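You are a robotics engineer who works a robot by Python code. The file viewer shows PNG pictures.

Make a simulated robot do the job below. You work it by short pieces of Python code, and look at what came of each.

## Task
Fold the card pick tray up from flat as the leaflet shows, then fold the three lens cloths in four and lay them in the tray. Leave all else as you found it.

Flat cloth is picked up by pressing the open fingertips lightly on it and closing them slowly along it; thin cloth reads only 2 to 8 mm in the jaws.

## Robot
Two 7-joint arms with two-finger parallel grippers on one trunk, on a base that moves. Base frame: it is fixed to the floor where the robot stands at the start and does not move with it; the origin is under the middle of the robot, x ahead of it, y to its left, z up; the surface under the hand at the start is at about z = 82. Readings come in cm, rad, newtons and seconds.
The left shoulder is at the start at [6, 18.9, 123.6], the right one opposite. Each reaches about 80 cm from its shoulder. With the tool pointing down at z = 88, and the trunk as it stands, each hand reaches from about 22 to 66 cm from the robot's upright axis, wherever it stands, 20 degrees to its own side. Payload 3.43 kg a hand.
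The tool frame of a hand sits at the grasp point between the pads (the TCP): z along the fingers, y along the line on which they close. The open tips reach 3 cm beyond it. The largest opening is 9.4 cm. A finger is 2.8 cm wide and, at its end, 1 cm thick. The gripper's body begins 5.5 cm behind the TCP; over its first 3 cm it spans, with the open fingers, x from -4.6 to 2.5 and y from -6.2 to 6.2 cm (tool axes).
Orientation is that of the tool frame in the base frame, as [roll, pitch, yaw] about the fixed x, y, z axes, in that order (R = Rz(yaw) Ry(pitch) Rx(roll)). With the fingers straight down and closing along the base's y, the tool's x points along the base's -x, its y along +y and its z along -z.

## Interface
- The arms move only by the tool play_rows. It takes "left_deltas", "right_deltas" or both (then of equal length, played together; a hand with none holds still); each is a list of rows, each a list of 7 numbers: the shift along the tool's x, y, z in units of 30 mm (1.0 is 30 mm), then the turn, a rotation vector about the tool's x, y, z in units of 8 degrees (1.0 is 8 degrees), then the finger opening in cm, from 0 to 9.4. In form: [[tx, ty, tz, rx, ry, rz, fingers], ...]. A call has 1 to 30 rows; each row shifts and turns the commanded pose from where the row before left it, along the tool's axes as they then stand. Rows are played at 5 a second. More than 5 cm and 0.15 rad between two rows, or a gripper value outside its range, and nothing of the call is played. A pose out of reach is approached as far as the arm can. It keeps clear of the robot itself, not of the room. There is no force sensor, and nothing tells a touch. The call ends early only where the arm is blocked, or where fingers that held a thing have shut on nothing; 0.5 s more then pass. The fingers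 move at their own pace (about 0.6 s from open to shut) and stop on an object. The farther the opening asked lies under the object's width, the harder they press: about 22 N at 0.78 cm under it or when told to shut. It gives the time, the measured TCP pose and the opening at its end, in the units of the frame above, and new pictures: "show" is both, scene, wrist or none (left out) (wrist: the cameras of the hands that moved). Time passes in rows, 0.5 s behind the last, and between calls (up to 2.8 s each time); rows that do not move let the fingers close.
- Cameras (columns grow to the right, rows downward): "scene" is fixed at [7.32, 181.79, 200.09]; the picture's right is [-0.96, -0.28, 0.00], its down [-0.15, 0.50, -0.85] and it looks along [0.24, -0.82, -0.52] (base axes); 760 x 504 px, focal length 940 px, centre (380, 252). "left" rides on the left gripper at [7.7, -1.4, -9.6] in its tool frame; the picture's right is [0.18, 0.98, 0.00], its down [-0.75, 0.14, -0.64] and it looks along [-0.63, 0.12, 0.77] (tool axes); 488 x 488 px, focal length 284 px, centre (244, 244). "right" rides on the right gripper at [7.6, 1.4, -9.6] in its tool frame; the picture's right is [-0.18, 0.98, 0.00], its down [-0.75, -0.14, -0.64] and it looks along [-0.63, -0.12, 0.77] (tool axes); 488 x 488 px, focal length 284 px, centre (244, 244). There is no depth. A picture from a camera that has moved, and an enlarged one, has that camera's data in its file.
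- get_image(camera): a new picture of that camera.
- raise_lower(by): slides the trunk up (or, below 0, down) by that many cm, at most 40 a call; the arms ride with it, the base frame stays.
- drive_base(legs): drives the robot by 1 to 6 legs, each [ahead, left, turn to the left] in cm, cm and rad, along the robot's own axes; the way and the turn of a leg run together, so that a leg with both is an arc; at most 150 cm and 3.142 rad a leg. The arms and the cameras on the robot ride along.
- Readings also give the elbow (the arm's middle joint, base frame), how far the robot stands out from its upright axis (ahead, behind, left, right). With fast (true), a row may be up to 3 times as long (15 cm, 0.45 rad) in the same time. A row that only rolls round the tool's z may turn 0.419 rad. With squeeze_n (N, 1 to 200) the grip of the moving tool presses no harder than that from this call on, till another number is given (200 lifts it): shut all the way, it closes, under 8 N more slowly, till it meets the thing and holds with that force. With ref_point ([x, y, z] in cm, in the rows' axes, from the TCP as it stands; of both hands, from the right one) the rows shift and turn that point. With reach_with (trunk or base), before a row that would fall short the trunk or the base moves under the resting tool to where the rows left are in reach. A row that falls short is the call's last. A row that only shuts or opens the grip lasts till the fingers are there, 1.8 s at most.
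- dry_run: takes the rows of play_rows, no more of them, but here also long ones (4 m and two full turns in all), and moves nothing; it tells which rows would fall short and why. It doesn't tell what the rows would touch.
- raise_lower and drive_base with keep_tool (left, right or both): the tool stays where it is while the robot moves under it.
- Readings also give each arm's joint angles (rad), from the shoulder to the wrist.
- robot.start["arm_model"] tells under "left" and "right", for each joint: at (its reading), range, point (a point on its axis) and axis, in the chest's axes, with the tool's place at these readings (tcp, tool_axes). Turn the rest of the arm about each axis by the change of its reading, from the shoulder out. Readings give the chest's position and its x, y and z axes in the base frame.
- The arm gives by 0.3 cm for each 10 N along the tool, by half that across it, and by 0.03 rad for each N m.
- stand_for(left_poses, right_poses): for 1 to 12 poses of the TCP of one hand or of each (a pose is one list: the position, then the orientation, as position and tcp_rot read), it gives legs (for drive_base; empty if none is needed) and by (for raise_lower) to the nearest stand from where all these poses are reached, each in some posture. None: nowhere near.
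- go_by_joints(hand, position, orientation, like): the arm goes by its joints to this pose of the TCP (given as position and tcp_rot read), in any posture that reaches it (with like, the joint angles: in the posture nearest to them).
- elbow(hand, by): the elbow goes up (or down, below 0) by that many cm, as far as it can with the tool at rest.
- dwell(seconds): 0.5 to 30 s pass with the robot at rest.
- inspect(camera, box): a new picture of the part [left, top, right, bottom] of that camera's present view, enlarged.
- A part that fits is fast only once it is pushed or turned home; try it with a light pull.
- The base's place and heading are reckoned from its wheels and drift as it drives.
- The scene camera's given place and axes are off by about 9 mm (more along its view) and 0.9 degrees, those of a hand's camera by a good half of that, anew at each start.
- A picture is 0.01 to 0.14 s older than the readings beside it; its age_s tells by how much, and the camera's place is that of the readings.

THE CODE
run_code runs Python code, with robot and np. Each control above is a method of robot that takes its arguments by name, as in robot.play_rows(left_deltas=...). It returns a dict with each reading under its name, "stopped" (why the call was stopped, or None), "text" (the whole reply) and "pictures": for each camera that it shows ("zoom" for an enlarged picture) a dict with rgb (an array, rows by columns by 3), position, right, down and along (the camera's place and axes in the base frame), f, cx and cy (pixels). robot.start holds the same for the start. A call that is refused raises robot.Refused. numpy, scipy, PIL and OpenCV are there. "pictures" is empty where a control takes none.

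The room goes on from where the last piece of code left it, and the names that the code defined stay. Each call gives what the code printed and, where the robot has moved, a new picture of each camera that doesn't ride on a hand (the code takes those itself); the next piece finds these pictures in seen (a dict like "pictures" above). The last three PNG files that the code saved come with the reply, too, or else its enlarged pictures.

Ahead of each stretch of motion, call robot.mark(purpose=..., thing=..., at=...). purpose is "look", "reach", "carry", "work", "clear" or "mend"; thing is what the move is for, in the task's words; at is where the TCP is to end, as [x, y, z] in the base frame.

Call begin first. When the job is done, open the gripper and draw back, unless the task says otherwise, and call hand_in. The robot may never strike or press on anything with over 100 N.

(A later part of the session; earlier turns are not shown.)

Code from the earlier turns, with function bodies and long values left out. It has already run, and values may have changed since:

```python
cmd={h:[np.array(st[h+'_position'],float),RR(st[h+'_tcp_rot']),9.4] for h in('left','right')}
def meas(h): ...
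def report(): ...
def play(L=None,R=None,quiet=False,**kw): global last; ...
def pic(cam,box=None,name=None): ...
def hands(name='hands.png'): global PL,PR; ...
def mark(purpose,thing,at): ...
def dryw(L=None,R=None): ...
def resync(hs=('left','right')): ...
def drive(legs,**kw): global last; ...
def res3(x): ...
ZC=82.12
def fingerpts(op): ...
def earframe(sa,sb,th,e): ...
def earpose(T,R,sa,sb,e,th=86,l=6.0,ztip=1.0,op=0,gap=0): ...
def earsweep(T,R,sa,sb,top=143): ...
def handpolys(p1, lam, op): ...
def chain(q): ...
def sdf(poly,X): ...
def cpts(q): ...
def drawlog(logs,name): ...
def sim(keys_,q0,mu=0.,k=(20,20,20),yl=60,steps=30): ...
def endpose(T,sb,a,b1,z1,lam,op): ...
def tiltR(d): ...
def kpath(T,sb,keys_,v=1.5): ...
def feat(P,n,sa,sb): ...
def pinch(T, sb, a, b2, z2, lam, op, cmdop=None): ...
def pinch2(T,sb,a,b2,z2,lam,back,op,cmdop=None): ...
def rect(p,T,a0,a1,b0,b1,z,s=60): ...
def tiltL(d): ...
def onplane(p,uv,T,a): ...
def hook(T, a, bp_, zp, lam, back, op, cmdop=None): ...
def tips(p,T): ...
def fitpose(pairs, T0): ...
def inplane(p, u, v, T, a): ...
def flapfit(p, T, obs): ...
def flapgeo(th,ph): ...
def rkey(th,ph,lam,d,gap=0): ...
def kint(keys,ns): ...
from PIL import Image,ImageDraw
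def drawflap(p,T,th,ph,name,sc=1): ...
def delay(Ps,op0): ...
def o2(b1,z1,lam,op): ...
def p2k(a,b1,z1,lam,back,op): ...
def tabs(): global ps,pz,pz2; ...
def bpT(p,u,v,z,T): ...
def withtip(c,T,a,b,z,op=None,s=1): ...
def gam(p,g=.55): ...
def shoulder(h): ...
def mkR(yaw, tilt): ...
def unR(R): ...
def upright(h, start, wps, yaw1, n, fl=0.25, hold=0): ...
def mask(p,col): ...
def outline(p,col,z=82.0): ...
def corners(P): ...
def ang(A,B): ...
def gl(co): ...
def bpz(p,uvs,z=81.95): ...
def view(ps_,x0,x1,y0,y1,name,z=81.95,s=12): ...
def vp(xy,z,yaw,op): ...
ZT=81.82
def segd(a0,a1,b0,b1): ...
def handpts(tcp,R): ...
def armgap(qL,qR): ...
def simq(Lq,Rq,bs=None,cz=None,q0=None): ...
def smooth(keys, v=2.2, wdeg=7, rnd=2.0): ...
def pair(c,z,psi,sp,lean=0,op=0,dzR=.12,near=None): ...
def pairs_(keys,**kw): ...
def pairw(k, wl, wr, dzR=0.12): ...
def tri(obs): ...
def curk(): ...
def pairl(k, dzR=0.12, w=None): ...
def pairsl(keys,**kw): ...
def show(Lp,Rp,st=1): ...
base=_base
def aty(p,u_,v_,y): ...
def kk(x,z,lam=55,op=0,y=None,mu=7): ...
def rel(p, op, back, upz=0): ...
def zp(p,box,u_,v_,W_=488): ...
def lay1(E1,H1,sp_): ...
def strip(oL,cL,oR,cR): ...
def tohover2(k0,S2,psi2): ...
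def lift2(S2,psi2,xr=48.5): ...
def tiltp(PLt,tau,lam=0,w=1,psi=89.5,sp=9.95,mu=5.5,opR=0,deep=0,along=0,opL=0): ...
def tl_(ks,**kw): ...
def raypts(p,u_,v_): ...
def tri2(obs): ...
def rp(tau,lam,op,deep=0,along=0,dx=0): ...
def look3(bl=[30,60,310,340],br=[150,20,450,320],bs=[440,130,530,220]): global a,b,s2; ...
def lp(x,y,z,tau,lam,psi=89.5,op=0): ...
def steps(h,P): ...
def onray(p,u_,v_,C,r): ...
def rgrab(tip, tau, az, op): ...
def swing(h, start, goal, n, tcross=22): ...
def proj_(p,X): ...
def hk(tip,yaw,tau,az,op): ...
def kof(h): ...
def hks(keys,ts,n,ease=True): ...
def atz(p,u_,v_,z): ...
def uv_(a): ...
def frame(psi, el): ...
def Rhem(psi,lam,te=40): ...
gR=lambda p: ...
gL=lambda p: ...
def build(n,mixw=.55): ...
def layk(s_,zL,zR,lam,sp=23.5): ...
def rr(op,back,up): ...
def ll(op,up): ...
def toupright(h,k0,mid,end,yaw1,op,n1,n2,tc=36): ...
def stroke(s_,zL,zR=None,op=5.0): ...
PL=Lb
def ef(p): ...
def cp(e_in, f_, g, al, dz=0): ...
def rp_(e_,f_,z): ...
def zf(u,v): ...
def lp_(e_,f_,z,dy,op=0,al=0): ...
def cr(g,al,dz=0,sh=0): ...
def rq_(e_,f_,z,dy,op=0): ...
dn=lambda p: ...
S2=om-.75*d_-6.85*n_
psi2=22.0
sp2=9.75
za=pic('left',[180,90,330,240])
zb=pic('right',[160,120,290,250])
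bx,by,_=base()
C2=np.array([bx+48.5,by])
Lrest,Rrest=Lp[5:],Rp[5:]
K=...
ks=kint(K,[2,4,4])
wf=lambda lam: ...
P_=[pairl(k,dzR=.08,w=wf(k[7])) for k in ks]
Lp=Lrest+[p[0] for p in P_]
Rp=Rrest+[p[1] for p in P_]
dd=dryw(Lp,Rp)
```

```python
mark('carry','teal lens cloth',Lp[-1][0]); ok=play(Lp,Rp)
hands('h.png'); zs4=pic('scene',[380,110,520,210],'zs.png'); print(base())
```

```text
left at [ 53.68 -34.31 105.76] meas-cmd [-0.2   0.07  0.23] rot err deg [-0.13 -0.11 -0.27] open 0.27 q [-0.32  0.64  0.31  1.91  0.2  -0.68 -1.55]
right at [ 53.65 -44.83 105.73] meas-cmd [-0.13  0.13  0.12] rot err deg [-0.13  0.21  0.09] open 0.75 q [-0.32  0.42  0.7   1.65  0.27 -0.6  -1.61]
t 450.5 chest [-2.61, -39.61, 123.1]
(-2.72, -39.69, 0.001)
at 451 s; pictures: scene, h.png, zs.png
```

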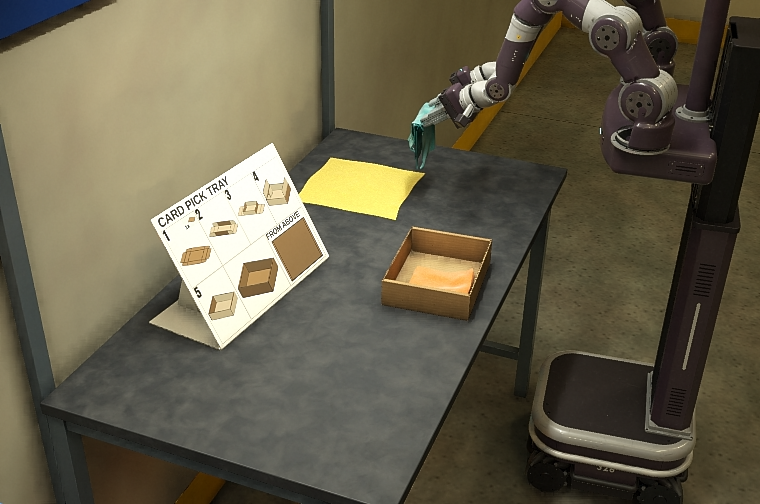

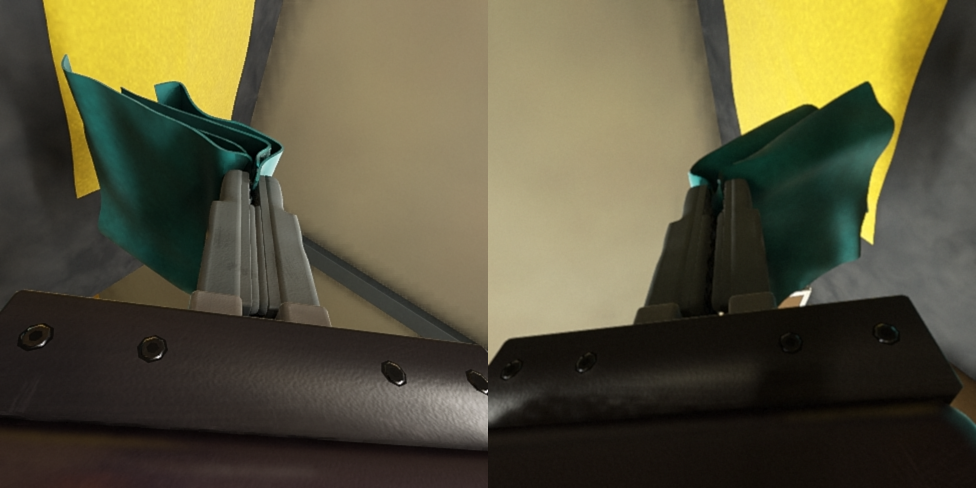

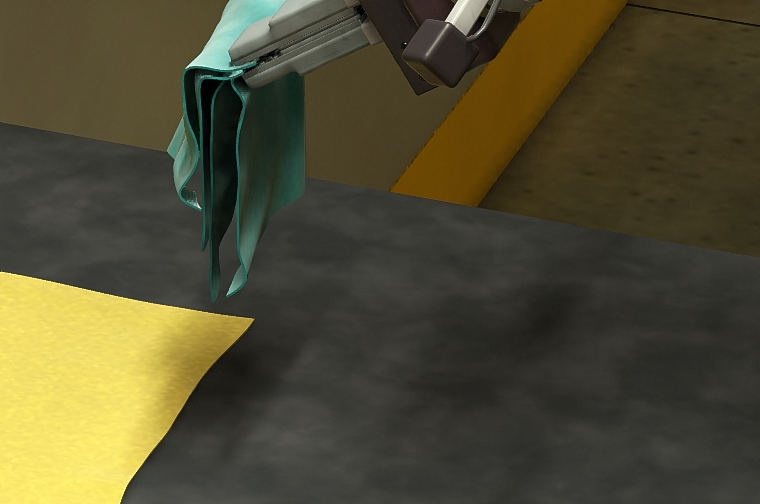

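```python
mark('carry','teal lens cloth',np.array([45.0,9.2,105.6]))
r=drive([[-8.8,43.7,0]]); resync(); report(); print(base())
hands('h.png'); zs4=pic('scene',[360,170,520,330],'zs.png'); print(np.round(curk(),2))
```

```text
None [-11.68, 5.01, -0.003] [60.0, 25.0, 27.0, 27.0]
left at [ 44.82   9.67 105.74] meas-cmd [-0.06  0.    0.1 ] rot err deg [0. 0. 0.] open 0.27 q [-0.32  0.64  0.3   1.91  0.2  -0.68 -1.55]
right at [ 44.68  -0.85 105.69] meas-cmd [-0.06  0.    0.1 ] rot err deg [0. 0. 0.] open 0.75 q [-0.32  0.42  0.7   1.65  0.27 -0.6  -1.61]
t 453.8 chest [-11.56, 4.89, 123.08]
(-11.68, 5.01, -0.003)
[47.24  4.36 22.11 89.23  9.77]
at 454 s; pictures: scene, h.png, zs.png
```

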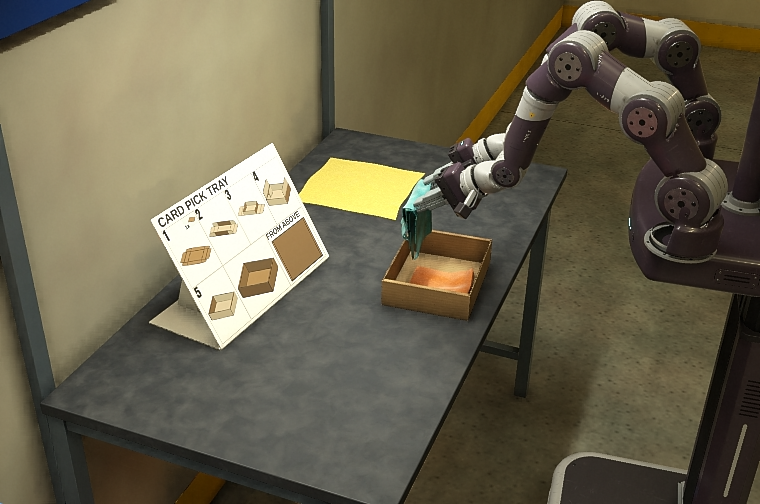

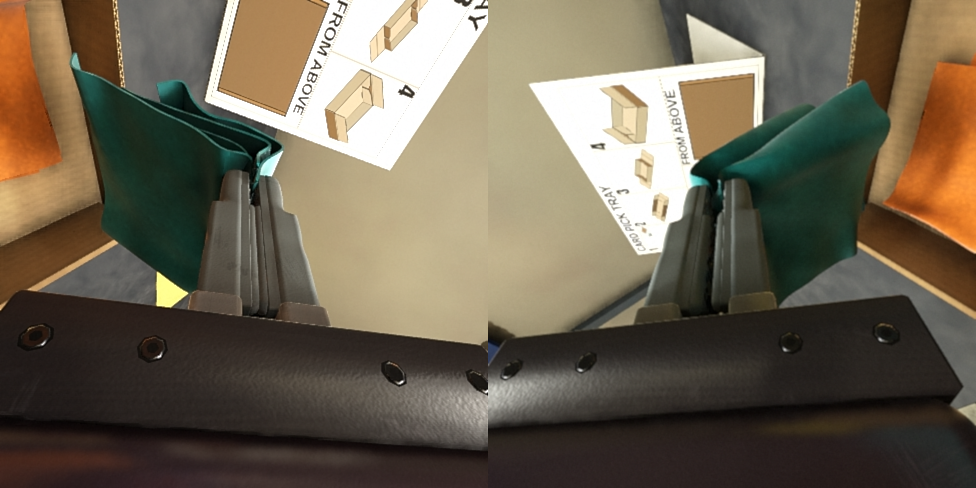

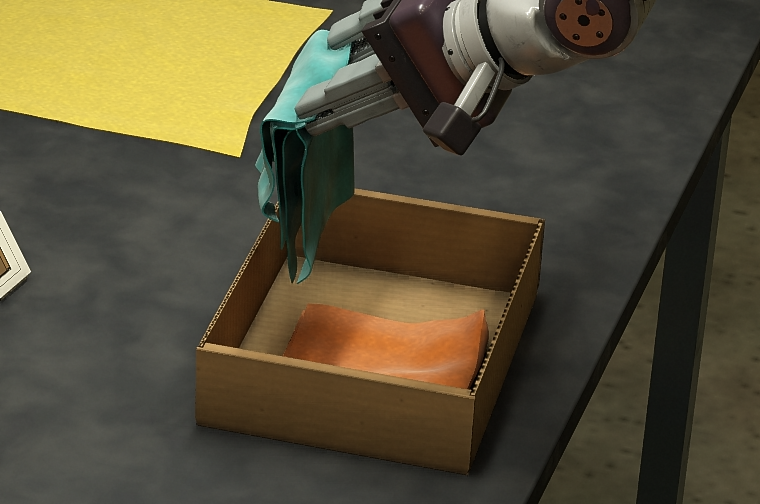

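```python
print('L far wall top',bpz(PL,[(120,5),(122,80)],ZT+6.6).round(1).tolist(),'foot',bpz(PL,[(66,5),(70,60)],ZC).round(1).tolist(),'side wall foot',bpz(PL,[(100,203),(5,237)],ZC).round(1).tolist(),'side top',bpz(PL,[(110,238),(25,285)],ZT+6.6).round(1).tolist())
print('R far wall top',bpz(PR,[(372,5),(361,75)],ZT+6.6).round(1).tolist(),'foot',bpz(PR,[(423,5),(410,80)],ZC).round(1).tolist(),'side wall foot',bpz(PR,[(382,203),(480,250)],ZC).round(1).tolist(),'side top',bpz(PR,[(372,250),(470,305)],ZT+6.6).round(1).tolist())
print('orange L',bpz(PL,[(28,25),(63,163)],82.7).round(1).tolist(),'R',bpz(PR,[(450,62),(397,208)],82.7).round(1).tolist())
print('corners',tri2([(PL,72,53),(zs4,298+12,281)]),tri2([(PL,158,83),(zs4,277+12,221)]),tri2([(PL,122,88),(zs4,283+12,250)]))
for y in (-1.5,-2.5): print('closed near',aty(PR,377,82,y),'far',aty(PR,322,104,y))
for h in ('left','right'): print(proj_(zs4,meas(h)[0]+3*meas(h)[1][:,2]))
zl=pic('left',[40,30,300,290],'zl.png'); zs5=pic('scene',[395,190,455,265],'zs.png')
```

```text
L far wall top [[52.8, 13.0], [52.2, 8.5]] foot [[52.6, 11.6], [51.8, 7.9]] side wall foot [[51.3, -7.6], [41.2, -6.2]] side top [[48.2, -6.6], [39.7, -6.3]]
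R far wall top [[51.4, -5.3], [51.8, -1.1]] foot [[51.5, -3.9], [51.3, 1.3]] side wall foot [[51.7, 15.4], [40.6, 15.7]] side top [[48.2, 16.4], [38.2, 16.0]]
orange L [[49.1, 10.6], [48.4, -0.4]] R [[48.2, -0.5], [49.4, 14.6]]
corners (array([46.46, 12.09, 10.52]), 0.19) (array([48.1 , 12.01, 15.05]), 0.2) (array([47.97, 10.72, 12.05]), 0.27)
closed near [49.16 -1.5   8.33] far [50.07 -1.5  12.65]
closed near [47.56 -2.5  10.71] far [48.36 -2.5  14.49]
[313. 110.]
[349.  48.]
at 455 s; pictures: zl.png, zs.png
```

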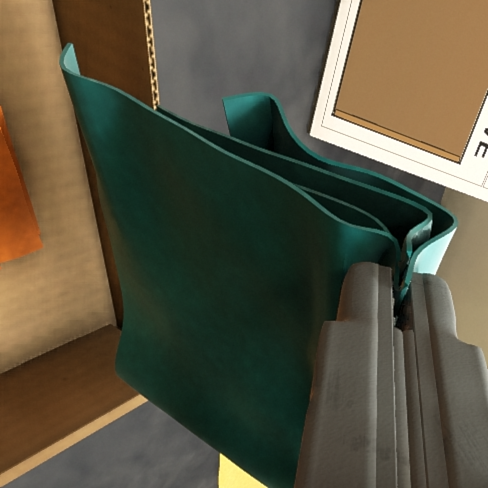

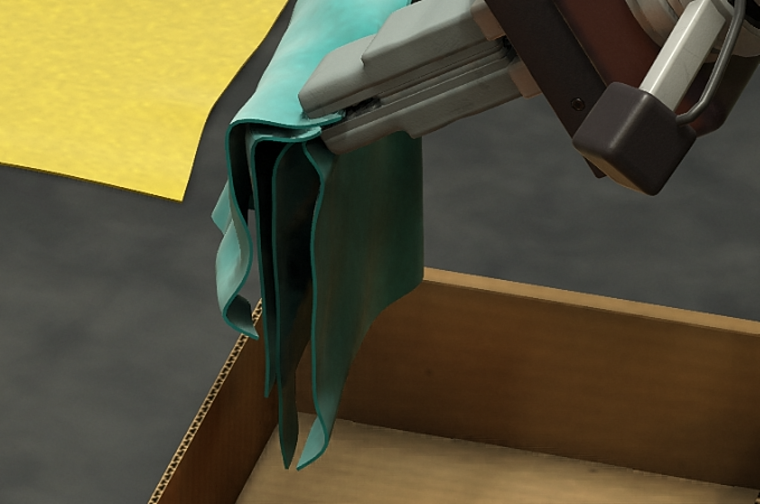

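```python
def kk(x,z,y=3.6,lam=55): return (x,y,z,89,9.8,7,0,lam)
kc=curk(); k0=(kc[0],kc[1],kc[2],89.2,9.8,7,0,55)
K=np.array([k0,kk(47.9,17,3.8),kk(48.4,14.0),kk(49.8,13.1),kk(49.2,11.9),kk(47.6,10.5)])
ks=kint(K,[3,2,2,1,1]); Lp,Rp=pairsl(ks,dzR=.05); dd=dryw(Lp,Rp); print(dd); show(Lp,Rp,3)
if 'every row' in dd:
    mark('carry','teal lens cloth',Lp[-1][0]); play(Lp,Rp); hands('h.png'); zs4=pic('scene',[370,205,500,310],'zs.png')
```

```text
every row is in reach
min gaps 6.8 3.1 5.6 ikerr 0.0
L [[0.22, -0.67], [0.21, -0.7], [0.21, -0.67]]
R [[0.23, -0.63], [0.19, -0.7], [0.18, -0.69]]
left at [45.16  9.   94.16] meas-cmd [-0.09  0.09  0.13] rot err deg [-0.17  0.01  0.17] open 0.27 q [-0.34  0.96  0.38  1.67  0.19 -0.84 -1.51]
right at [44.99 -1.48 94.21] meas-cmd [-0.08  0.14  0.13] rot err deg [ 0.11  0.11 -0.05] open 0.74 q [-0.3   0.76  0.77  1.42  0.19 -0.78 -1.53]
t 457.3 chest [-11.54, 5.03, 123.08]
at 458 s; pictures: scene, h.png, zs.png
```

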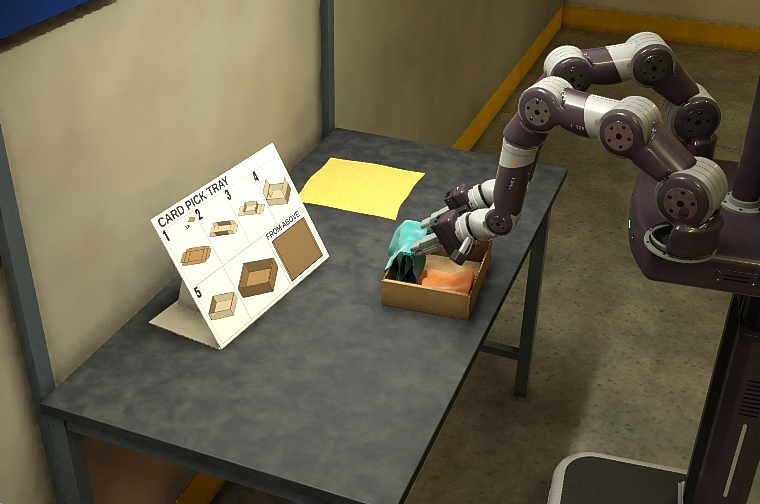

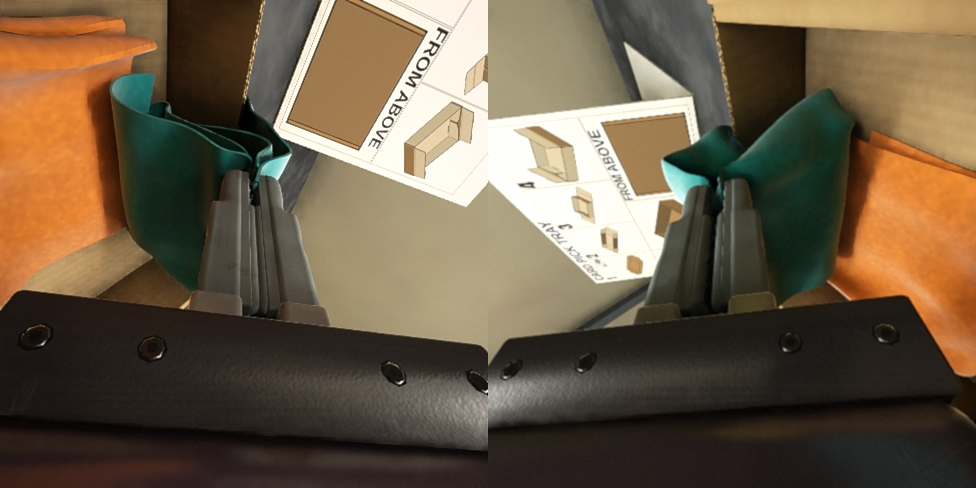

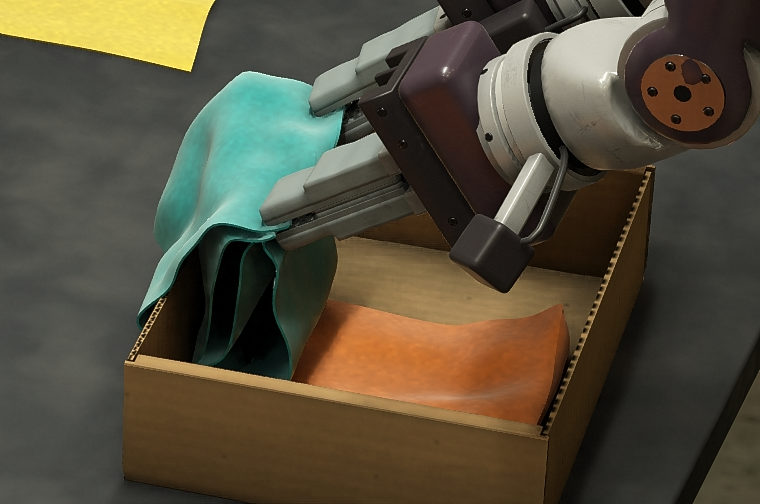

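```python
K=np.array([ks[-1],kk(44,8.3),kk(41.2,6.6)])
ks=kint(K,[3,2]); Lp,Rp=pairsl(ks,dzR=.05); dd=dryw(Lp,Rp); print(dd)
if 'every row' in dd:
    mark('carry','teal lens cloth',Lp[-1][0]); play(Lp,Rp); hands('h.png'); zs4=pic('scene',[370,205,500,310],'zs.png')
```

```text
every row is in reach
left at [38.72  9.03 90.26] meas-cmd [-0.13  0.12  0.13] rot err deg [-0.1   0.12  0.1 ] open 0.27 q [-0.41  1.    0.5   1.74  0.23 -1.06 -1.46]
right at [38.59 -1.46 90.35] meas-cmd [-0.08  0.16  0.17] rot err deg [-0.01  0.11 -0.05] open 0.74 q [-0.36  0.78  0.9   1.49  0.22 -0.99 -1.48]
t 459.7 chest [-11.56, 5.02, 123.07]
at 460 s; pictures: scene, h.png, zs.png
```

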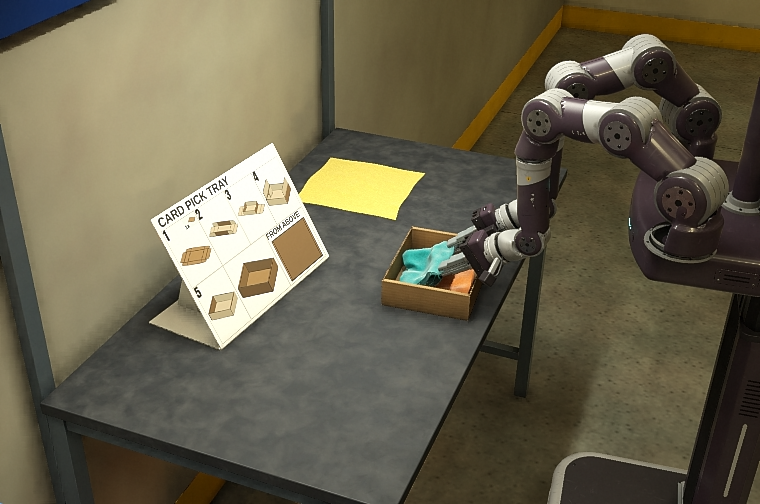

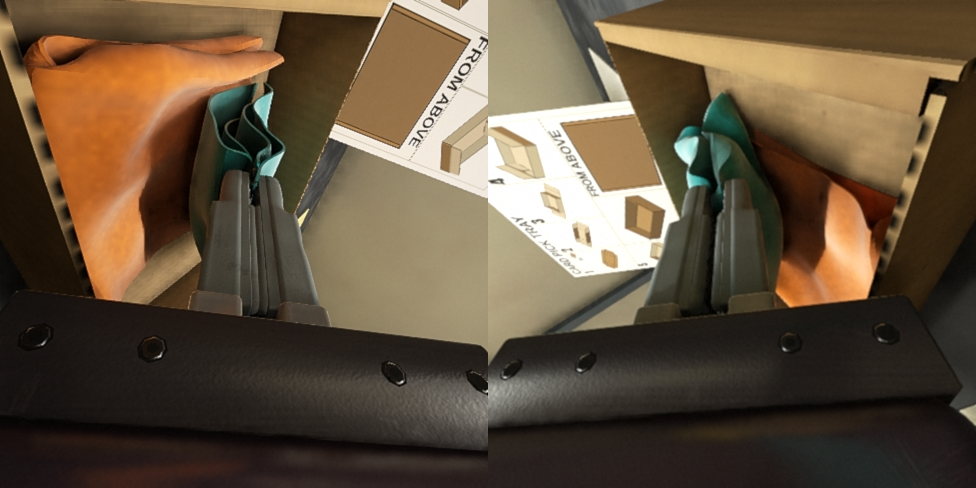

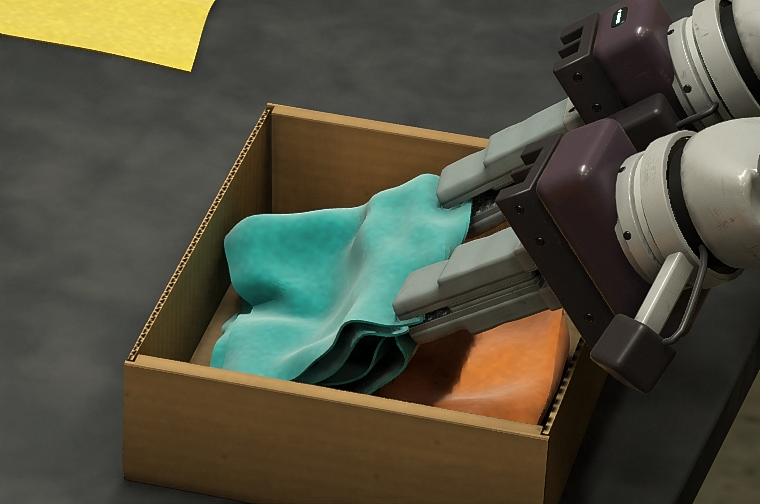

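```python
za=pic('left',[150,40,340,230]); zb=pic('right',[150,60,350,260]); zs4=pic('scene',[392,235,482,295],'zs.png')
Image.fromarray((255*(np.hstack([za['rgb'],zb['rgb']])/255.)**.6).astype(np.uint8)).save('h.png')
```

```text
at 460 s; pictures: zs.png, h.png
```

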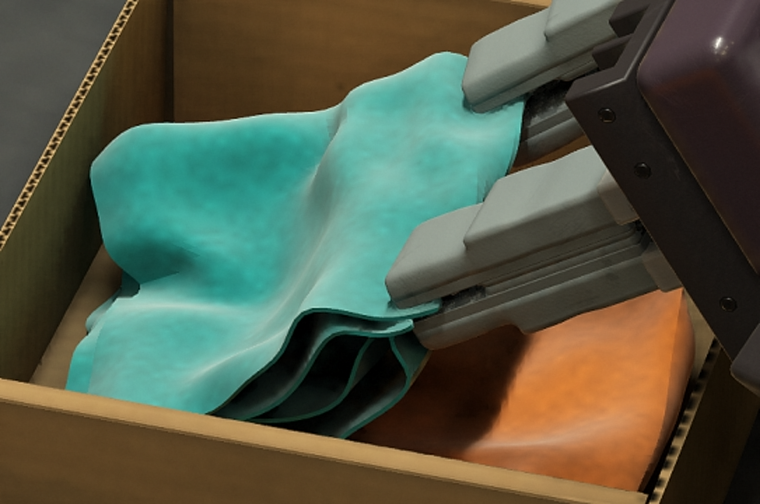

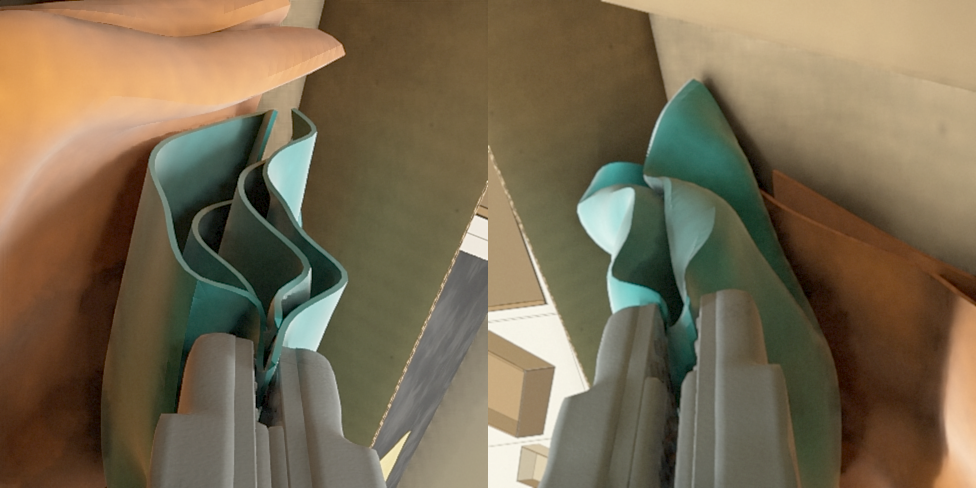

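```python
ks=kint(np.array([ks[-1],kk(39.8,5.8),kk(38.8,5.3)]),[1,1]); Lp,Rp=pairsl(ks,dzR=.05)
st_=[(1.6,.1,.1),(2.8,.4,.15),(3.0,1.6,.3),(3.0,3.2,.5),(3.0,4.4,1.0)]
L2=[rel(Lp[-1],*s) for s in st_]; R2=[rel(Rp[-1],*s) for s in st_]
dd=dryw(Lp+L2,Rp+R2); print(dd)
if 'every row' in dd:
    mark('carry','teal lens cloth',Lp[-1][0]); play(Lp,Rp,quiet=True)
    mark('clear','teal lens cloth',L2[-1][0]); play(L2,R2); hands('h.png'); zs4=pic('scene',[370,205,500,310],'zs.png')
```

```text
every row is in reach
left at [33.49  9.69 93.49] meas-cmd [-0.14  0.2   0.09] rot err deg [-0.02 -0.18  0.06] open 3.07 q [-0.47  0.85  0.59  1.94  0.27 -1.2  -1.41]
right at [33.32 -1.97 93.53] meas-cmd [-0.11  0.14  0.08] rot err deg [ 0.12  0.   -0.06] open 2.85 q [-0.41  0.6   0.98  1.7   0.26 -1.1  -1.44]
t 462.1 chest [-11.62, 5.03, 123.07]
at 462 s; pictures: scene, h.png, zs.png
```

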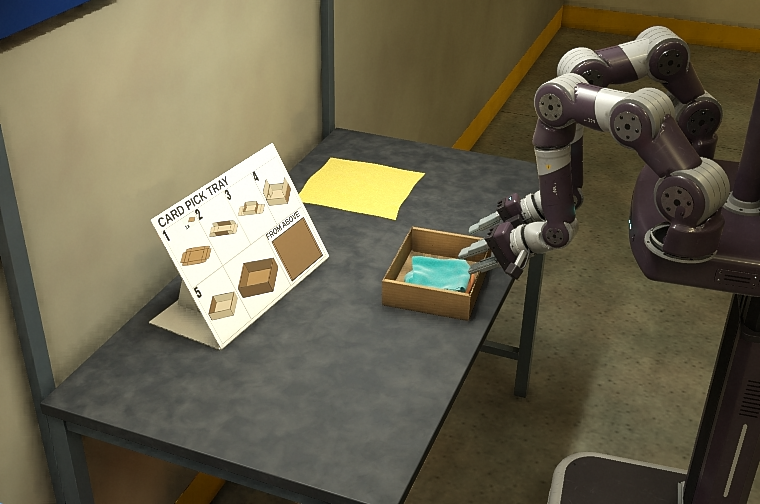

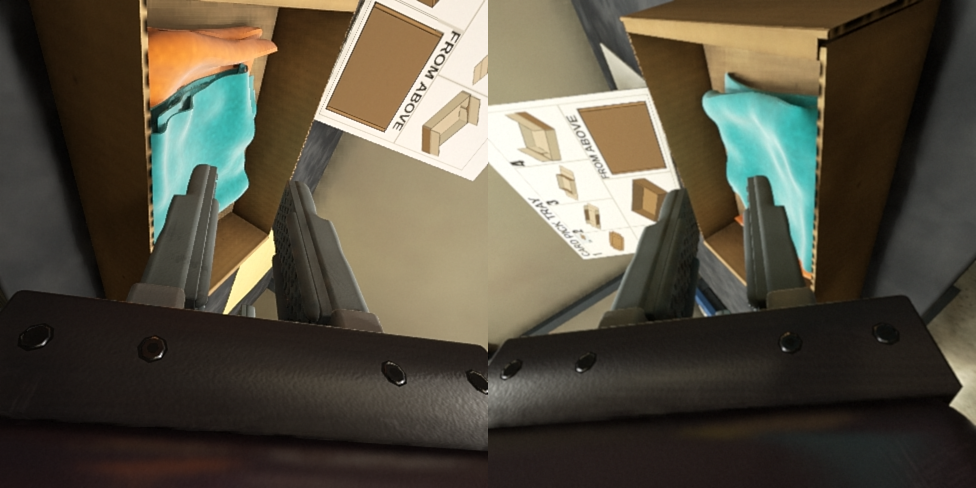

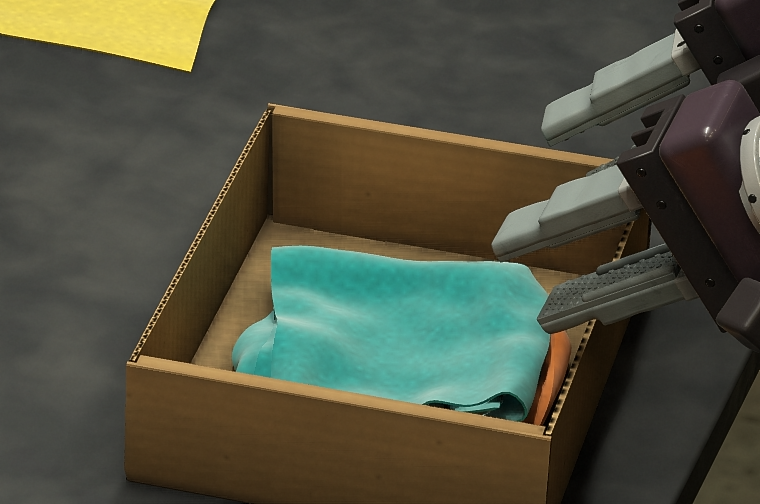

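```python
za=pic('left',[135,20,315,200]); zb=pic('right',[190,55,350,215]); zs4=pic('scene',[398,242,482,298],'zs.png')
Image.fromarray((255*(np.hstack([za['rgb'],zb['rgb']])/255.)**1.1).astype(np.uint8)).save('h.png')
```

```text
at 462 s; pictures: zs.png, h.png
```

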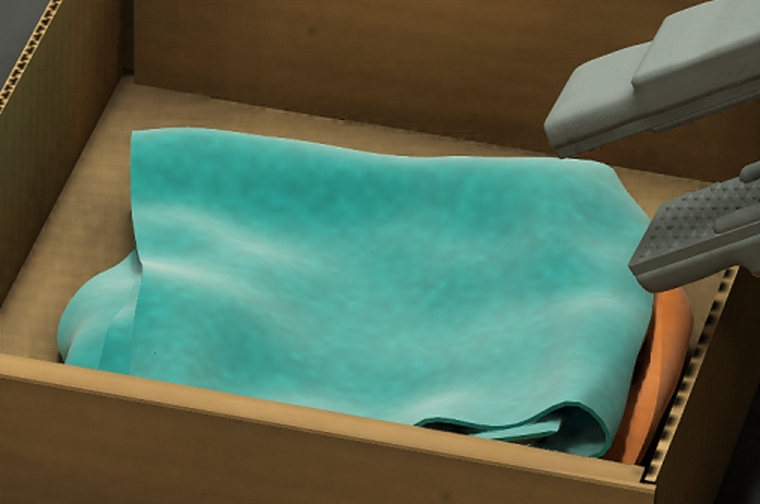

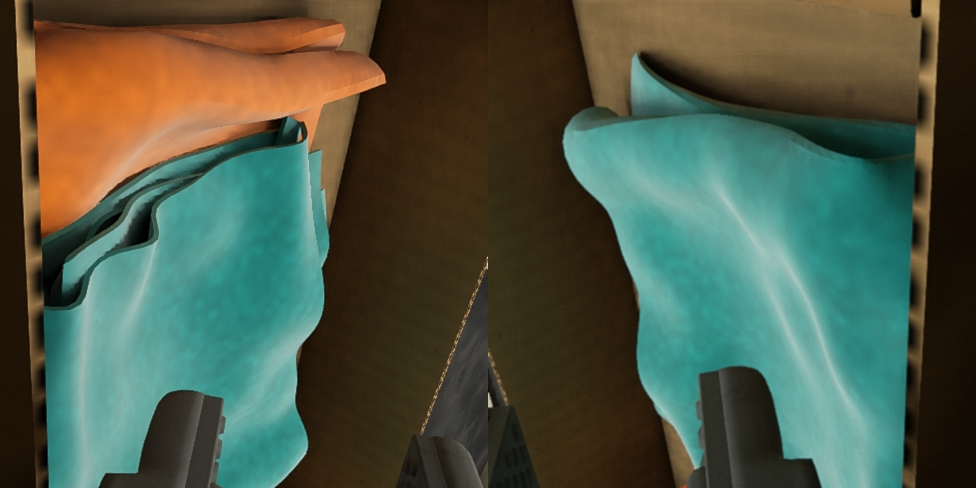

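```python
print('top outer',bpz(za,[(305,138)],ZT+2.2).round(1),'bottom outer',bpz(za,[(290,117)],ZT+1.7).round(1),'inner',bpz(za,[(322,152),(325,190)],ZT+1.6).round(1).tolist())
print('closed top corner',tri2([(zb,78,135),(zs4,131+22,133)]),tri2([(zb,78,135),(za,305,440)]),'bottom',bpz(zb,[(150,52)],ZT+1.2).round(1))
print('fold top at open side',tri2([(za,75,308),(zs4,578+22,402)]),'hump',tri2([(za,155,240),(zs4,430+22,420)]))
print('orange far corners',bpz(za,[(385,80)],ZT+3).round(1),bpz(za,[(345,40)],ZT+1.2).round(1))
for h in ('left','right'): 
    R_=meas(h)[1]; yv=R_[:,1]*np.sign(R_[2,1]); print([proj_(zs4,meas(h)[0]+3*R_[:,2]+s*1.5*yv+1.4*R_[:,0]) for s in (-1,1)])
```

```text
top outer [[46.2 11.1]] bottom outer [[46.  11.4]] inner [[48.1, 10.2], [48.7, 9.0]]
closed top corner (array([50.19, -1.68,  2.18]), 0.03) (array([50.8 , -1.44,  1.83]), 0.01) bottom [[46.9 -4. ]]
fold top at open side (array([35.97, 10.14,  4.18]), 0.08) hump (array([39.61, 10.08,  2.85]), 0.06)
orange far corners [[48.4 12.5]] [[48.9 12.9]]
[array([635., 262.]), array([572., 163.])]
[array([752., -13.]), array([ 693., -108.])]
at 462 s; pictures: none, as the robot has not moved
```

```python
bx,by,bh=base()
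hl=[np.array([bx+51.5,by+4.3,99.8]),None,4.6]; hr=[np.array([bx+50.6,by-19.3,99.9]),None,4.6]
Lp=upright('left',cmd['left'],[hl],-92.3,12,fl=.3); Rp=upright('right',cmd['right'],[hr],87.7,12,fl=.3)
dd=dryw(Lp,Rp); print(dd,steps('left',Lp),steps('right',Rp)); show(Lp,Rp,2)
print([np.round(p[0]+3*p[1][:,2]-[0,0,ZT],1).tolist() for p in Rp[::2]])
lf=pic('scene'); print('leaflet',bpz(lf,[(220,348),(329,257),(150,321)],81.85).round(1).tolist())
```

```text
every row is in reach (0.1, np.float64(0.81)) (0.099, np.float64(1.35))
min gaps 6.8 5.1 8.0 ikerr 0.0
L [[0.2, -1.16], [0.05, -0.96], [-0.0, -0.56], [-0.0, -0.17], [0.0, 0.22], [0.0, 0.61]]
R [[0.18, -1.12], [0.04, -0.99], [-0.0, -0.63], [-0.0, -0.24], [0.0, 0.14], [0.0, 0.52]]
[[36.1, -2.3, 10.2], [36.9, -4.4, 11.2], [37.5, -6.8, 11.9], [38.1, -9.2, 12.8], [38.5, -11.5, 13.7], [39.0, -13.7, 14.8]]
leaflet [[80.4, 41.8], [70.5, 1.2], [98.6, 37.6]]
at 462 s; pictures: scene
```

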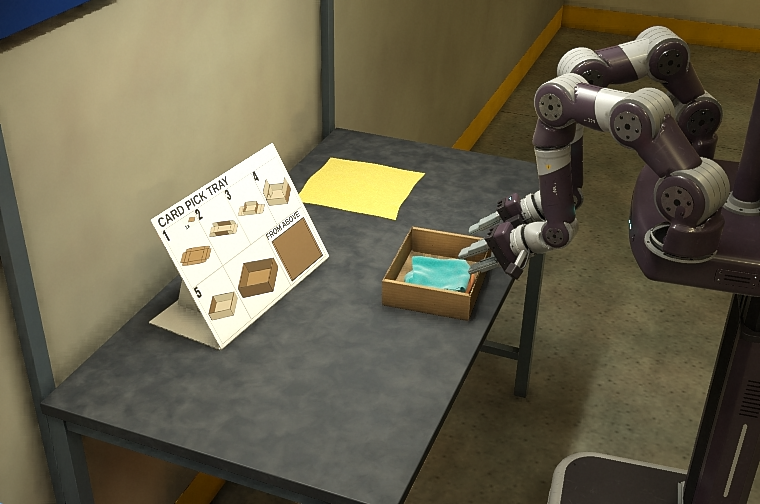

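```python
mark('clear','teal lens cloth',Lp[-1][0]); play(Lp,Rp); hands('h.png')
za=pic('left',[120,0,420,300],'zl.png'); zs4=pic('scene',[370,205,500,310],'zs.png')
```

```text
left at [39.69  9.49 99.97] meas-cmd [-0.14  0.19  0.17] rot err deg [-0.   -0.09  0.02] open 4.58 q [-0.3   0.9   0.06  1.49  0.    0.69 -1.3 ]
right at [ 38.78 -14.09 100.08] meas-cmd [-0.15  0.21  0.18] rot err deg [-0.12 -0.2  -0.  ] open 4.54 q [-0.    0.68  0.37  1.46 -0.01  0.63 -1.53]
t 465.8 chest [-11.51, 4.98, 123.07]
at 466 s; pictures: scene, h.png, zl.png, zs.png
```

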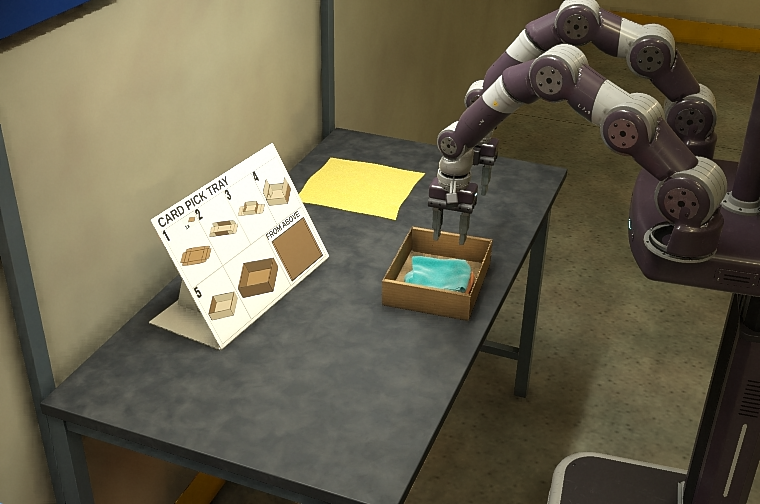

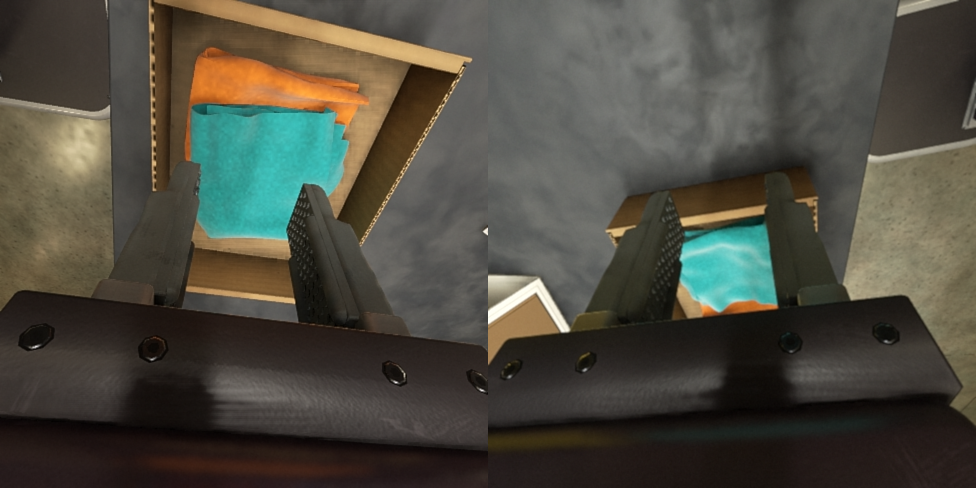

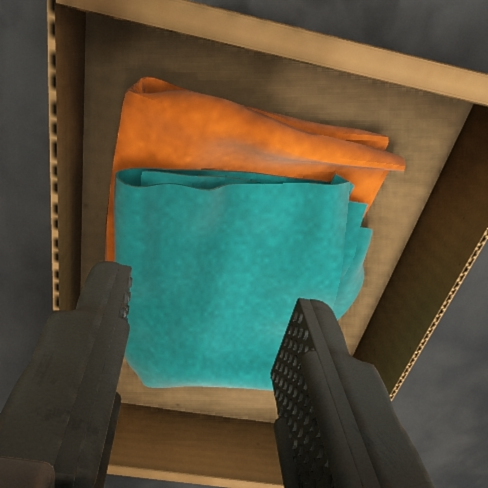

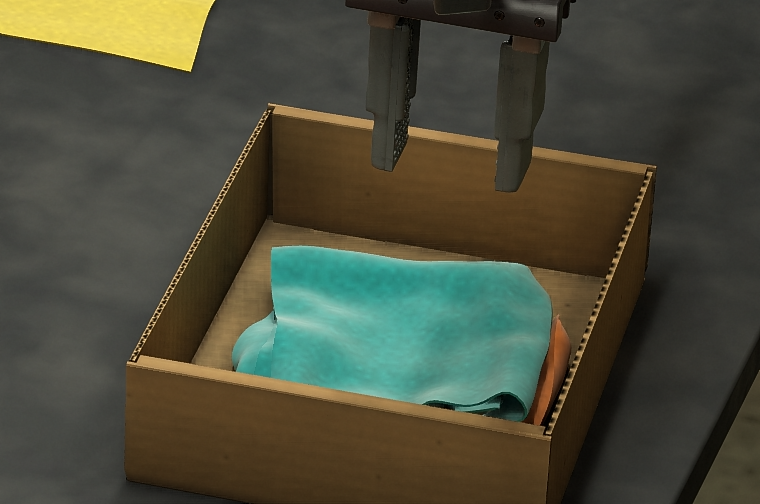

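```python
mark('reach','yellow lens cloth',np.array([72.5,-23.7,99.8]))
r=drive([[32.5,-32.6,0]]); resync(); report(); print(base()); print(r['text'][:400])
hands('h.png')
```

```text
None [20.82, -27.33, -0.01] [56.0, 26.0, 27.0, 29.0]
left at [ 72.17 -23.2  100.04] meas-cmd [-0.06  0.    0.1 ] rot err deg [0. 0. 0.] open 4.58 q [-0.3   0.9   0.06  1.49 -0.    0.68 -1.3 ]
right at [ 71.17 -46.79 100.1 ] meas-cmd [-0.06  0.    0.1 ] rot err deg [0. 0. 0.] open 4.54 q [-0.    0.68  0.37  1.46 -0.    0.63 -1.53]
t 468.7 chest [20.92, -27.41, 123.09]
(20.82, -27.33, -0.01)
time_s: 468.7
left_position: [72.17, -23.2, 100.04]
left_tcp_rot: [3.138, 0.002, 1.526]
left_opening: 4.58
left_joint angles: [-0.302, 0.895, 0.063, 1.494, -0.002, 0.684, -1.302]
left_elbow: [53.02, -17.1, 139.29]
right_position: [71.17, -46.79, 100.1]
right_tcp_rot: [-3.136, -0.003, -1.616]
right_opening: 4.54
right_joint angles: [-0.003, 0.682, 0.367, 1.456, -0.003, 0.632, -1.531]
right_elbow: [
at 469 s; pictures: scene, h.png
```

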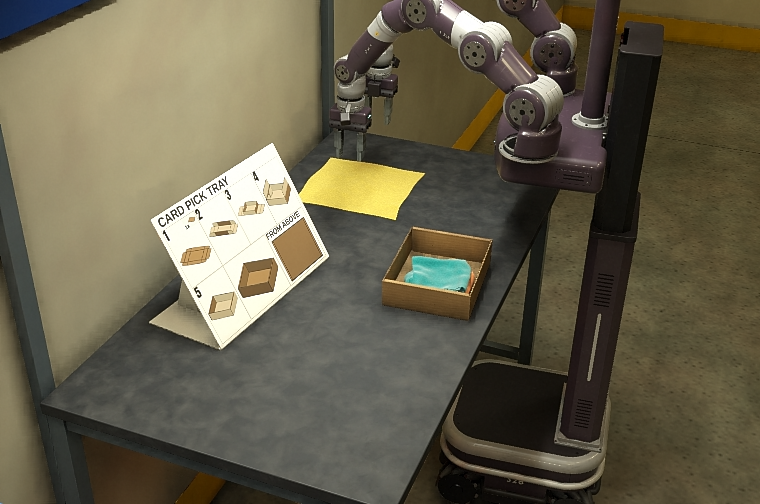

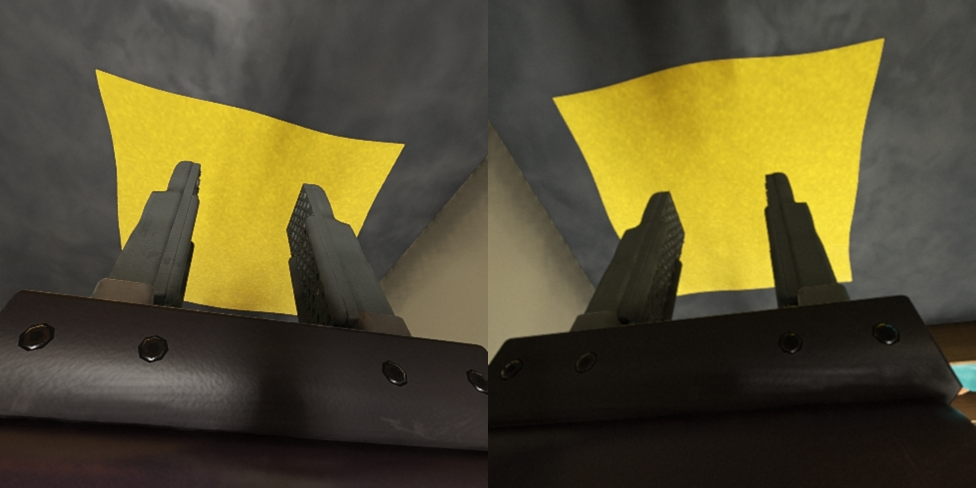

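```python
cl=bpz(PL,[(96,69),(405,144),(252,111),(240,309)]); cr_=bpz(PR,[(397,38),(65,98),(235,60),(363,281),(240,291)])
print(np.round(cl,2).tolist(),np.round(cr_,2).tolist())
mL=(cl[0]+cl[1])/2; mR=(cr_[0]+cr_[1])/2; print('mid',mL,mR,'sides',np.linalg.norm(cl[0]-cl[1]),np.linalg.norm(cr_[0]-cr_[1]),np.linalg.norm(cl[0]-cr_[0]),np.linalg.norm(cl[1]-cr_[1]))
view([PL,PR],55,95,-55,-15,'o.png')
```

```text
[[59.56, -21.83], [87.72, -23.86], [72.73, -23.11], [75.65, -51.57]] [[57.74, -49.91], [85.95, -52.0], [70.53, -51.36], [59.36, -21.64], [76.86, -23.41]]
mid [ 73.64 -22.85] [ 71.85 -50.96] sides 28.224185314341486 28.285606962707423 28.136827056014756 28.19720178449972
at 469 s; pictures: o.png
```

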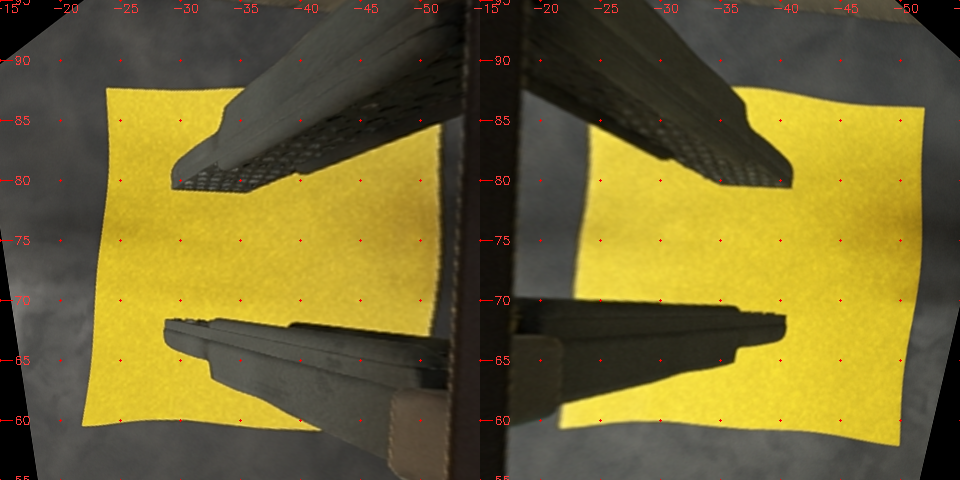

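```python
Ct=np.array([73.25,-37.47]); psit=86.4; spt=24.0
k=curk(); print(np.round(k,2))
ks=smooth([(*k,0,4.6),(*Ct,1.4,psit,spt,0,4.6)],v=3.4,rnd=0)+[(*Ct,z,psit,spt,0,4.6) for z in (.6,.15,-.16)]
Lp,Rp=pairs_(ks); dd=dryw(Lp,Rp); print(len(Lp),dd)
if 'every row' in dd:
    mark('reach','yellow lens cloth',Lp[-1][0]); play(Lp,Rp); hands('h.png'); zs4=pic('scene',[290,130,440,230],'zs.png')
```

```text
[ 71.74 -35.    15.12  87.59  23.61]
9 every row is in reach
left at [ 73.99 -25.61  84.88] meas-cmd [-0.01 -0.12  0.22] rot err deg [0.   0.03 0.  ] open 4.56 q [-0.33  1.34  0.08  1.13  0.    0.6  -1.29]
right at [ 72.5  -49.53  84.98] meas-cmd [ 0.   -0.08  0.2 ] rot err deg [ 0.23  0.02 -0.02] open 4.53 q [ 0.06  1.11  0.39  1.17  0.01  0.48 -1.58]
t 470.9 chest [20.97, -27.54, 123.09]
at 471 s; pictures: scene, h.png, zs.png
```

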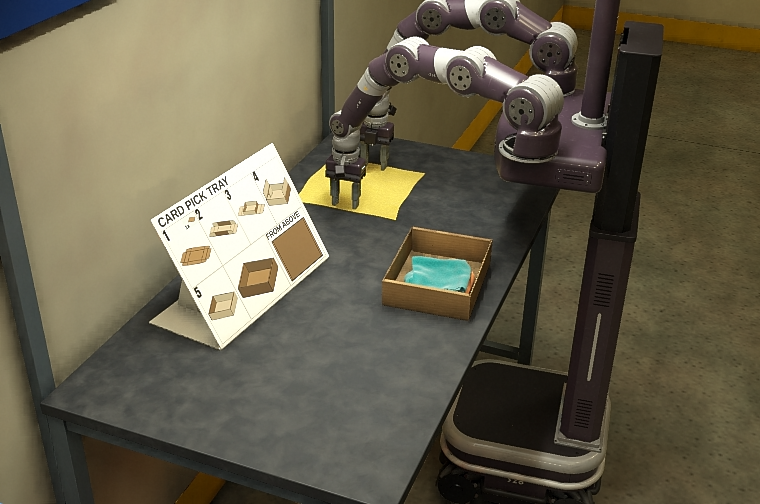

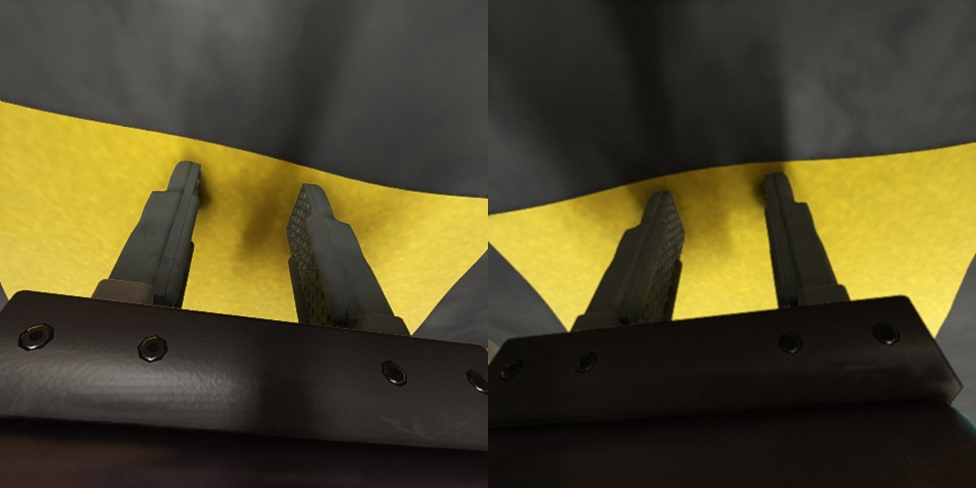

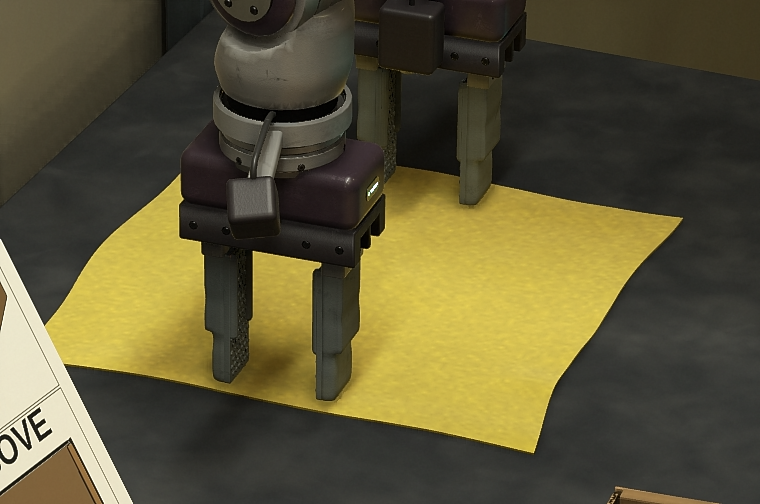

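```python
ops=[4.6,3.9,3.2,2.5,1.9,1.3,0]
Lp,Rp=pairs_([(*Ct,-.2,psit,spt,0,o) for o in ops],dzR=.09)
mark('work','yellow lens cloth',Lp[-1][0]); play(Lp,Rp); hands('h.png'); zs4=pic('scene',[290,130,440,230],'zs.png')
```

```text
left at [ 74.04 -25.62  84.86] meas-cmd [ 0.04 -0.13  0.24] rot err deg [0.29 0.07 0.12] open 0.3 q [-0.34  1.34  0.08  1.12 -0.01  0.61 -1.28]
right at [ 72.52 -49.52  84.96] meas-cmd [ 0.02 -0.07  0.25] rot err deg [-0.06  0.03 -0.02] open 0.26 q [ 0.05  1.11  0.39  1.16 -0.01  0.48 -1.57]
t 478.2 chest [20.96, -27.55, 123.07]
at 478 s; pictures: scene, h.png, zs.png
```

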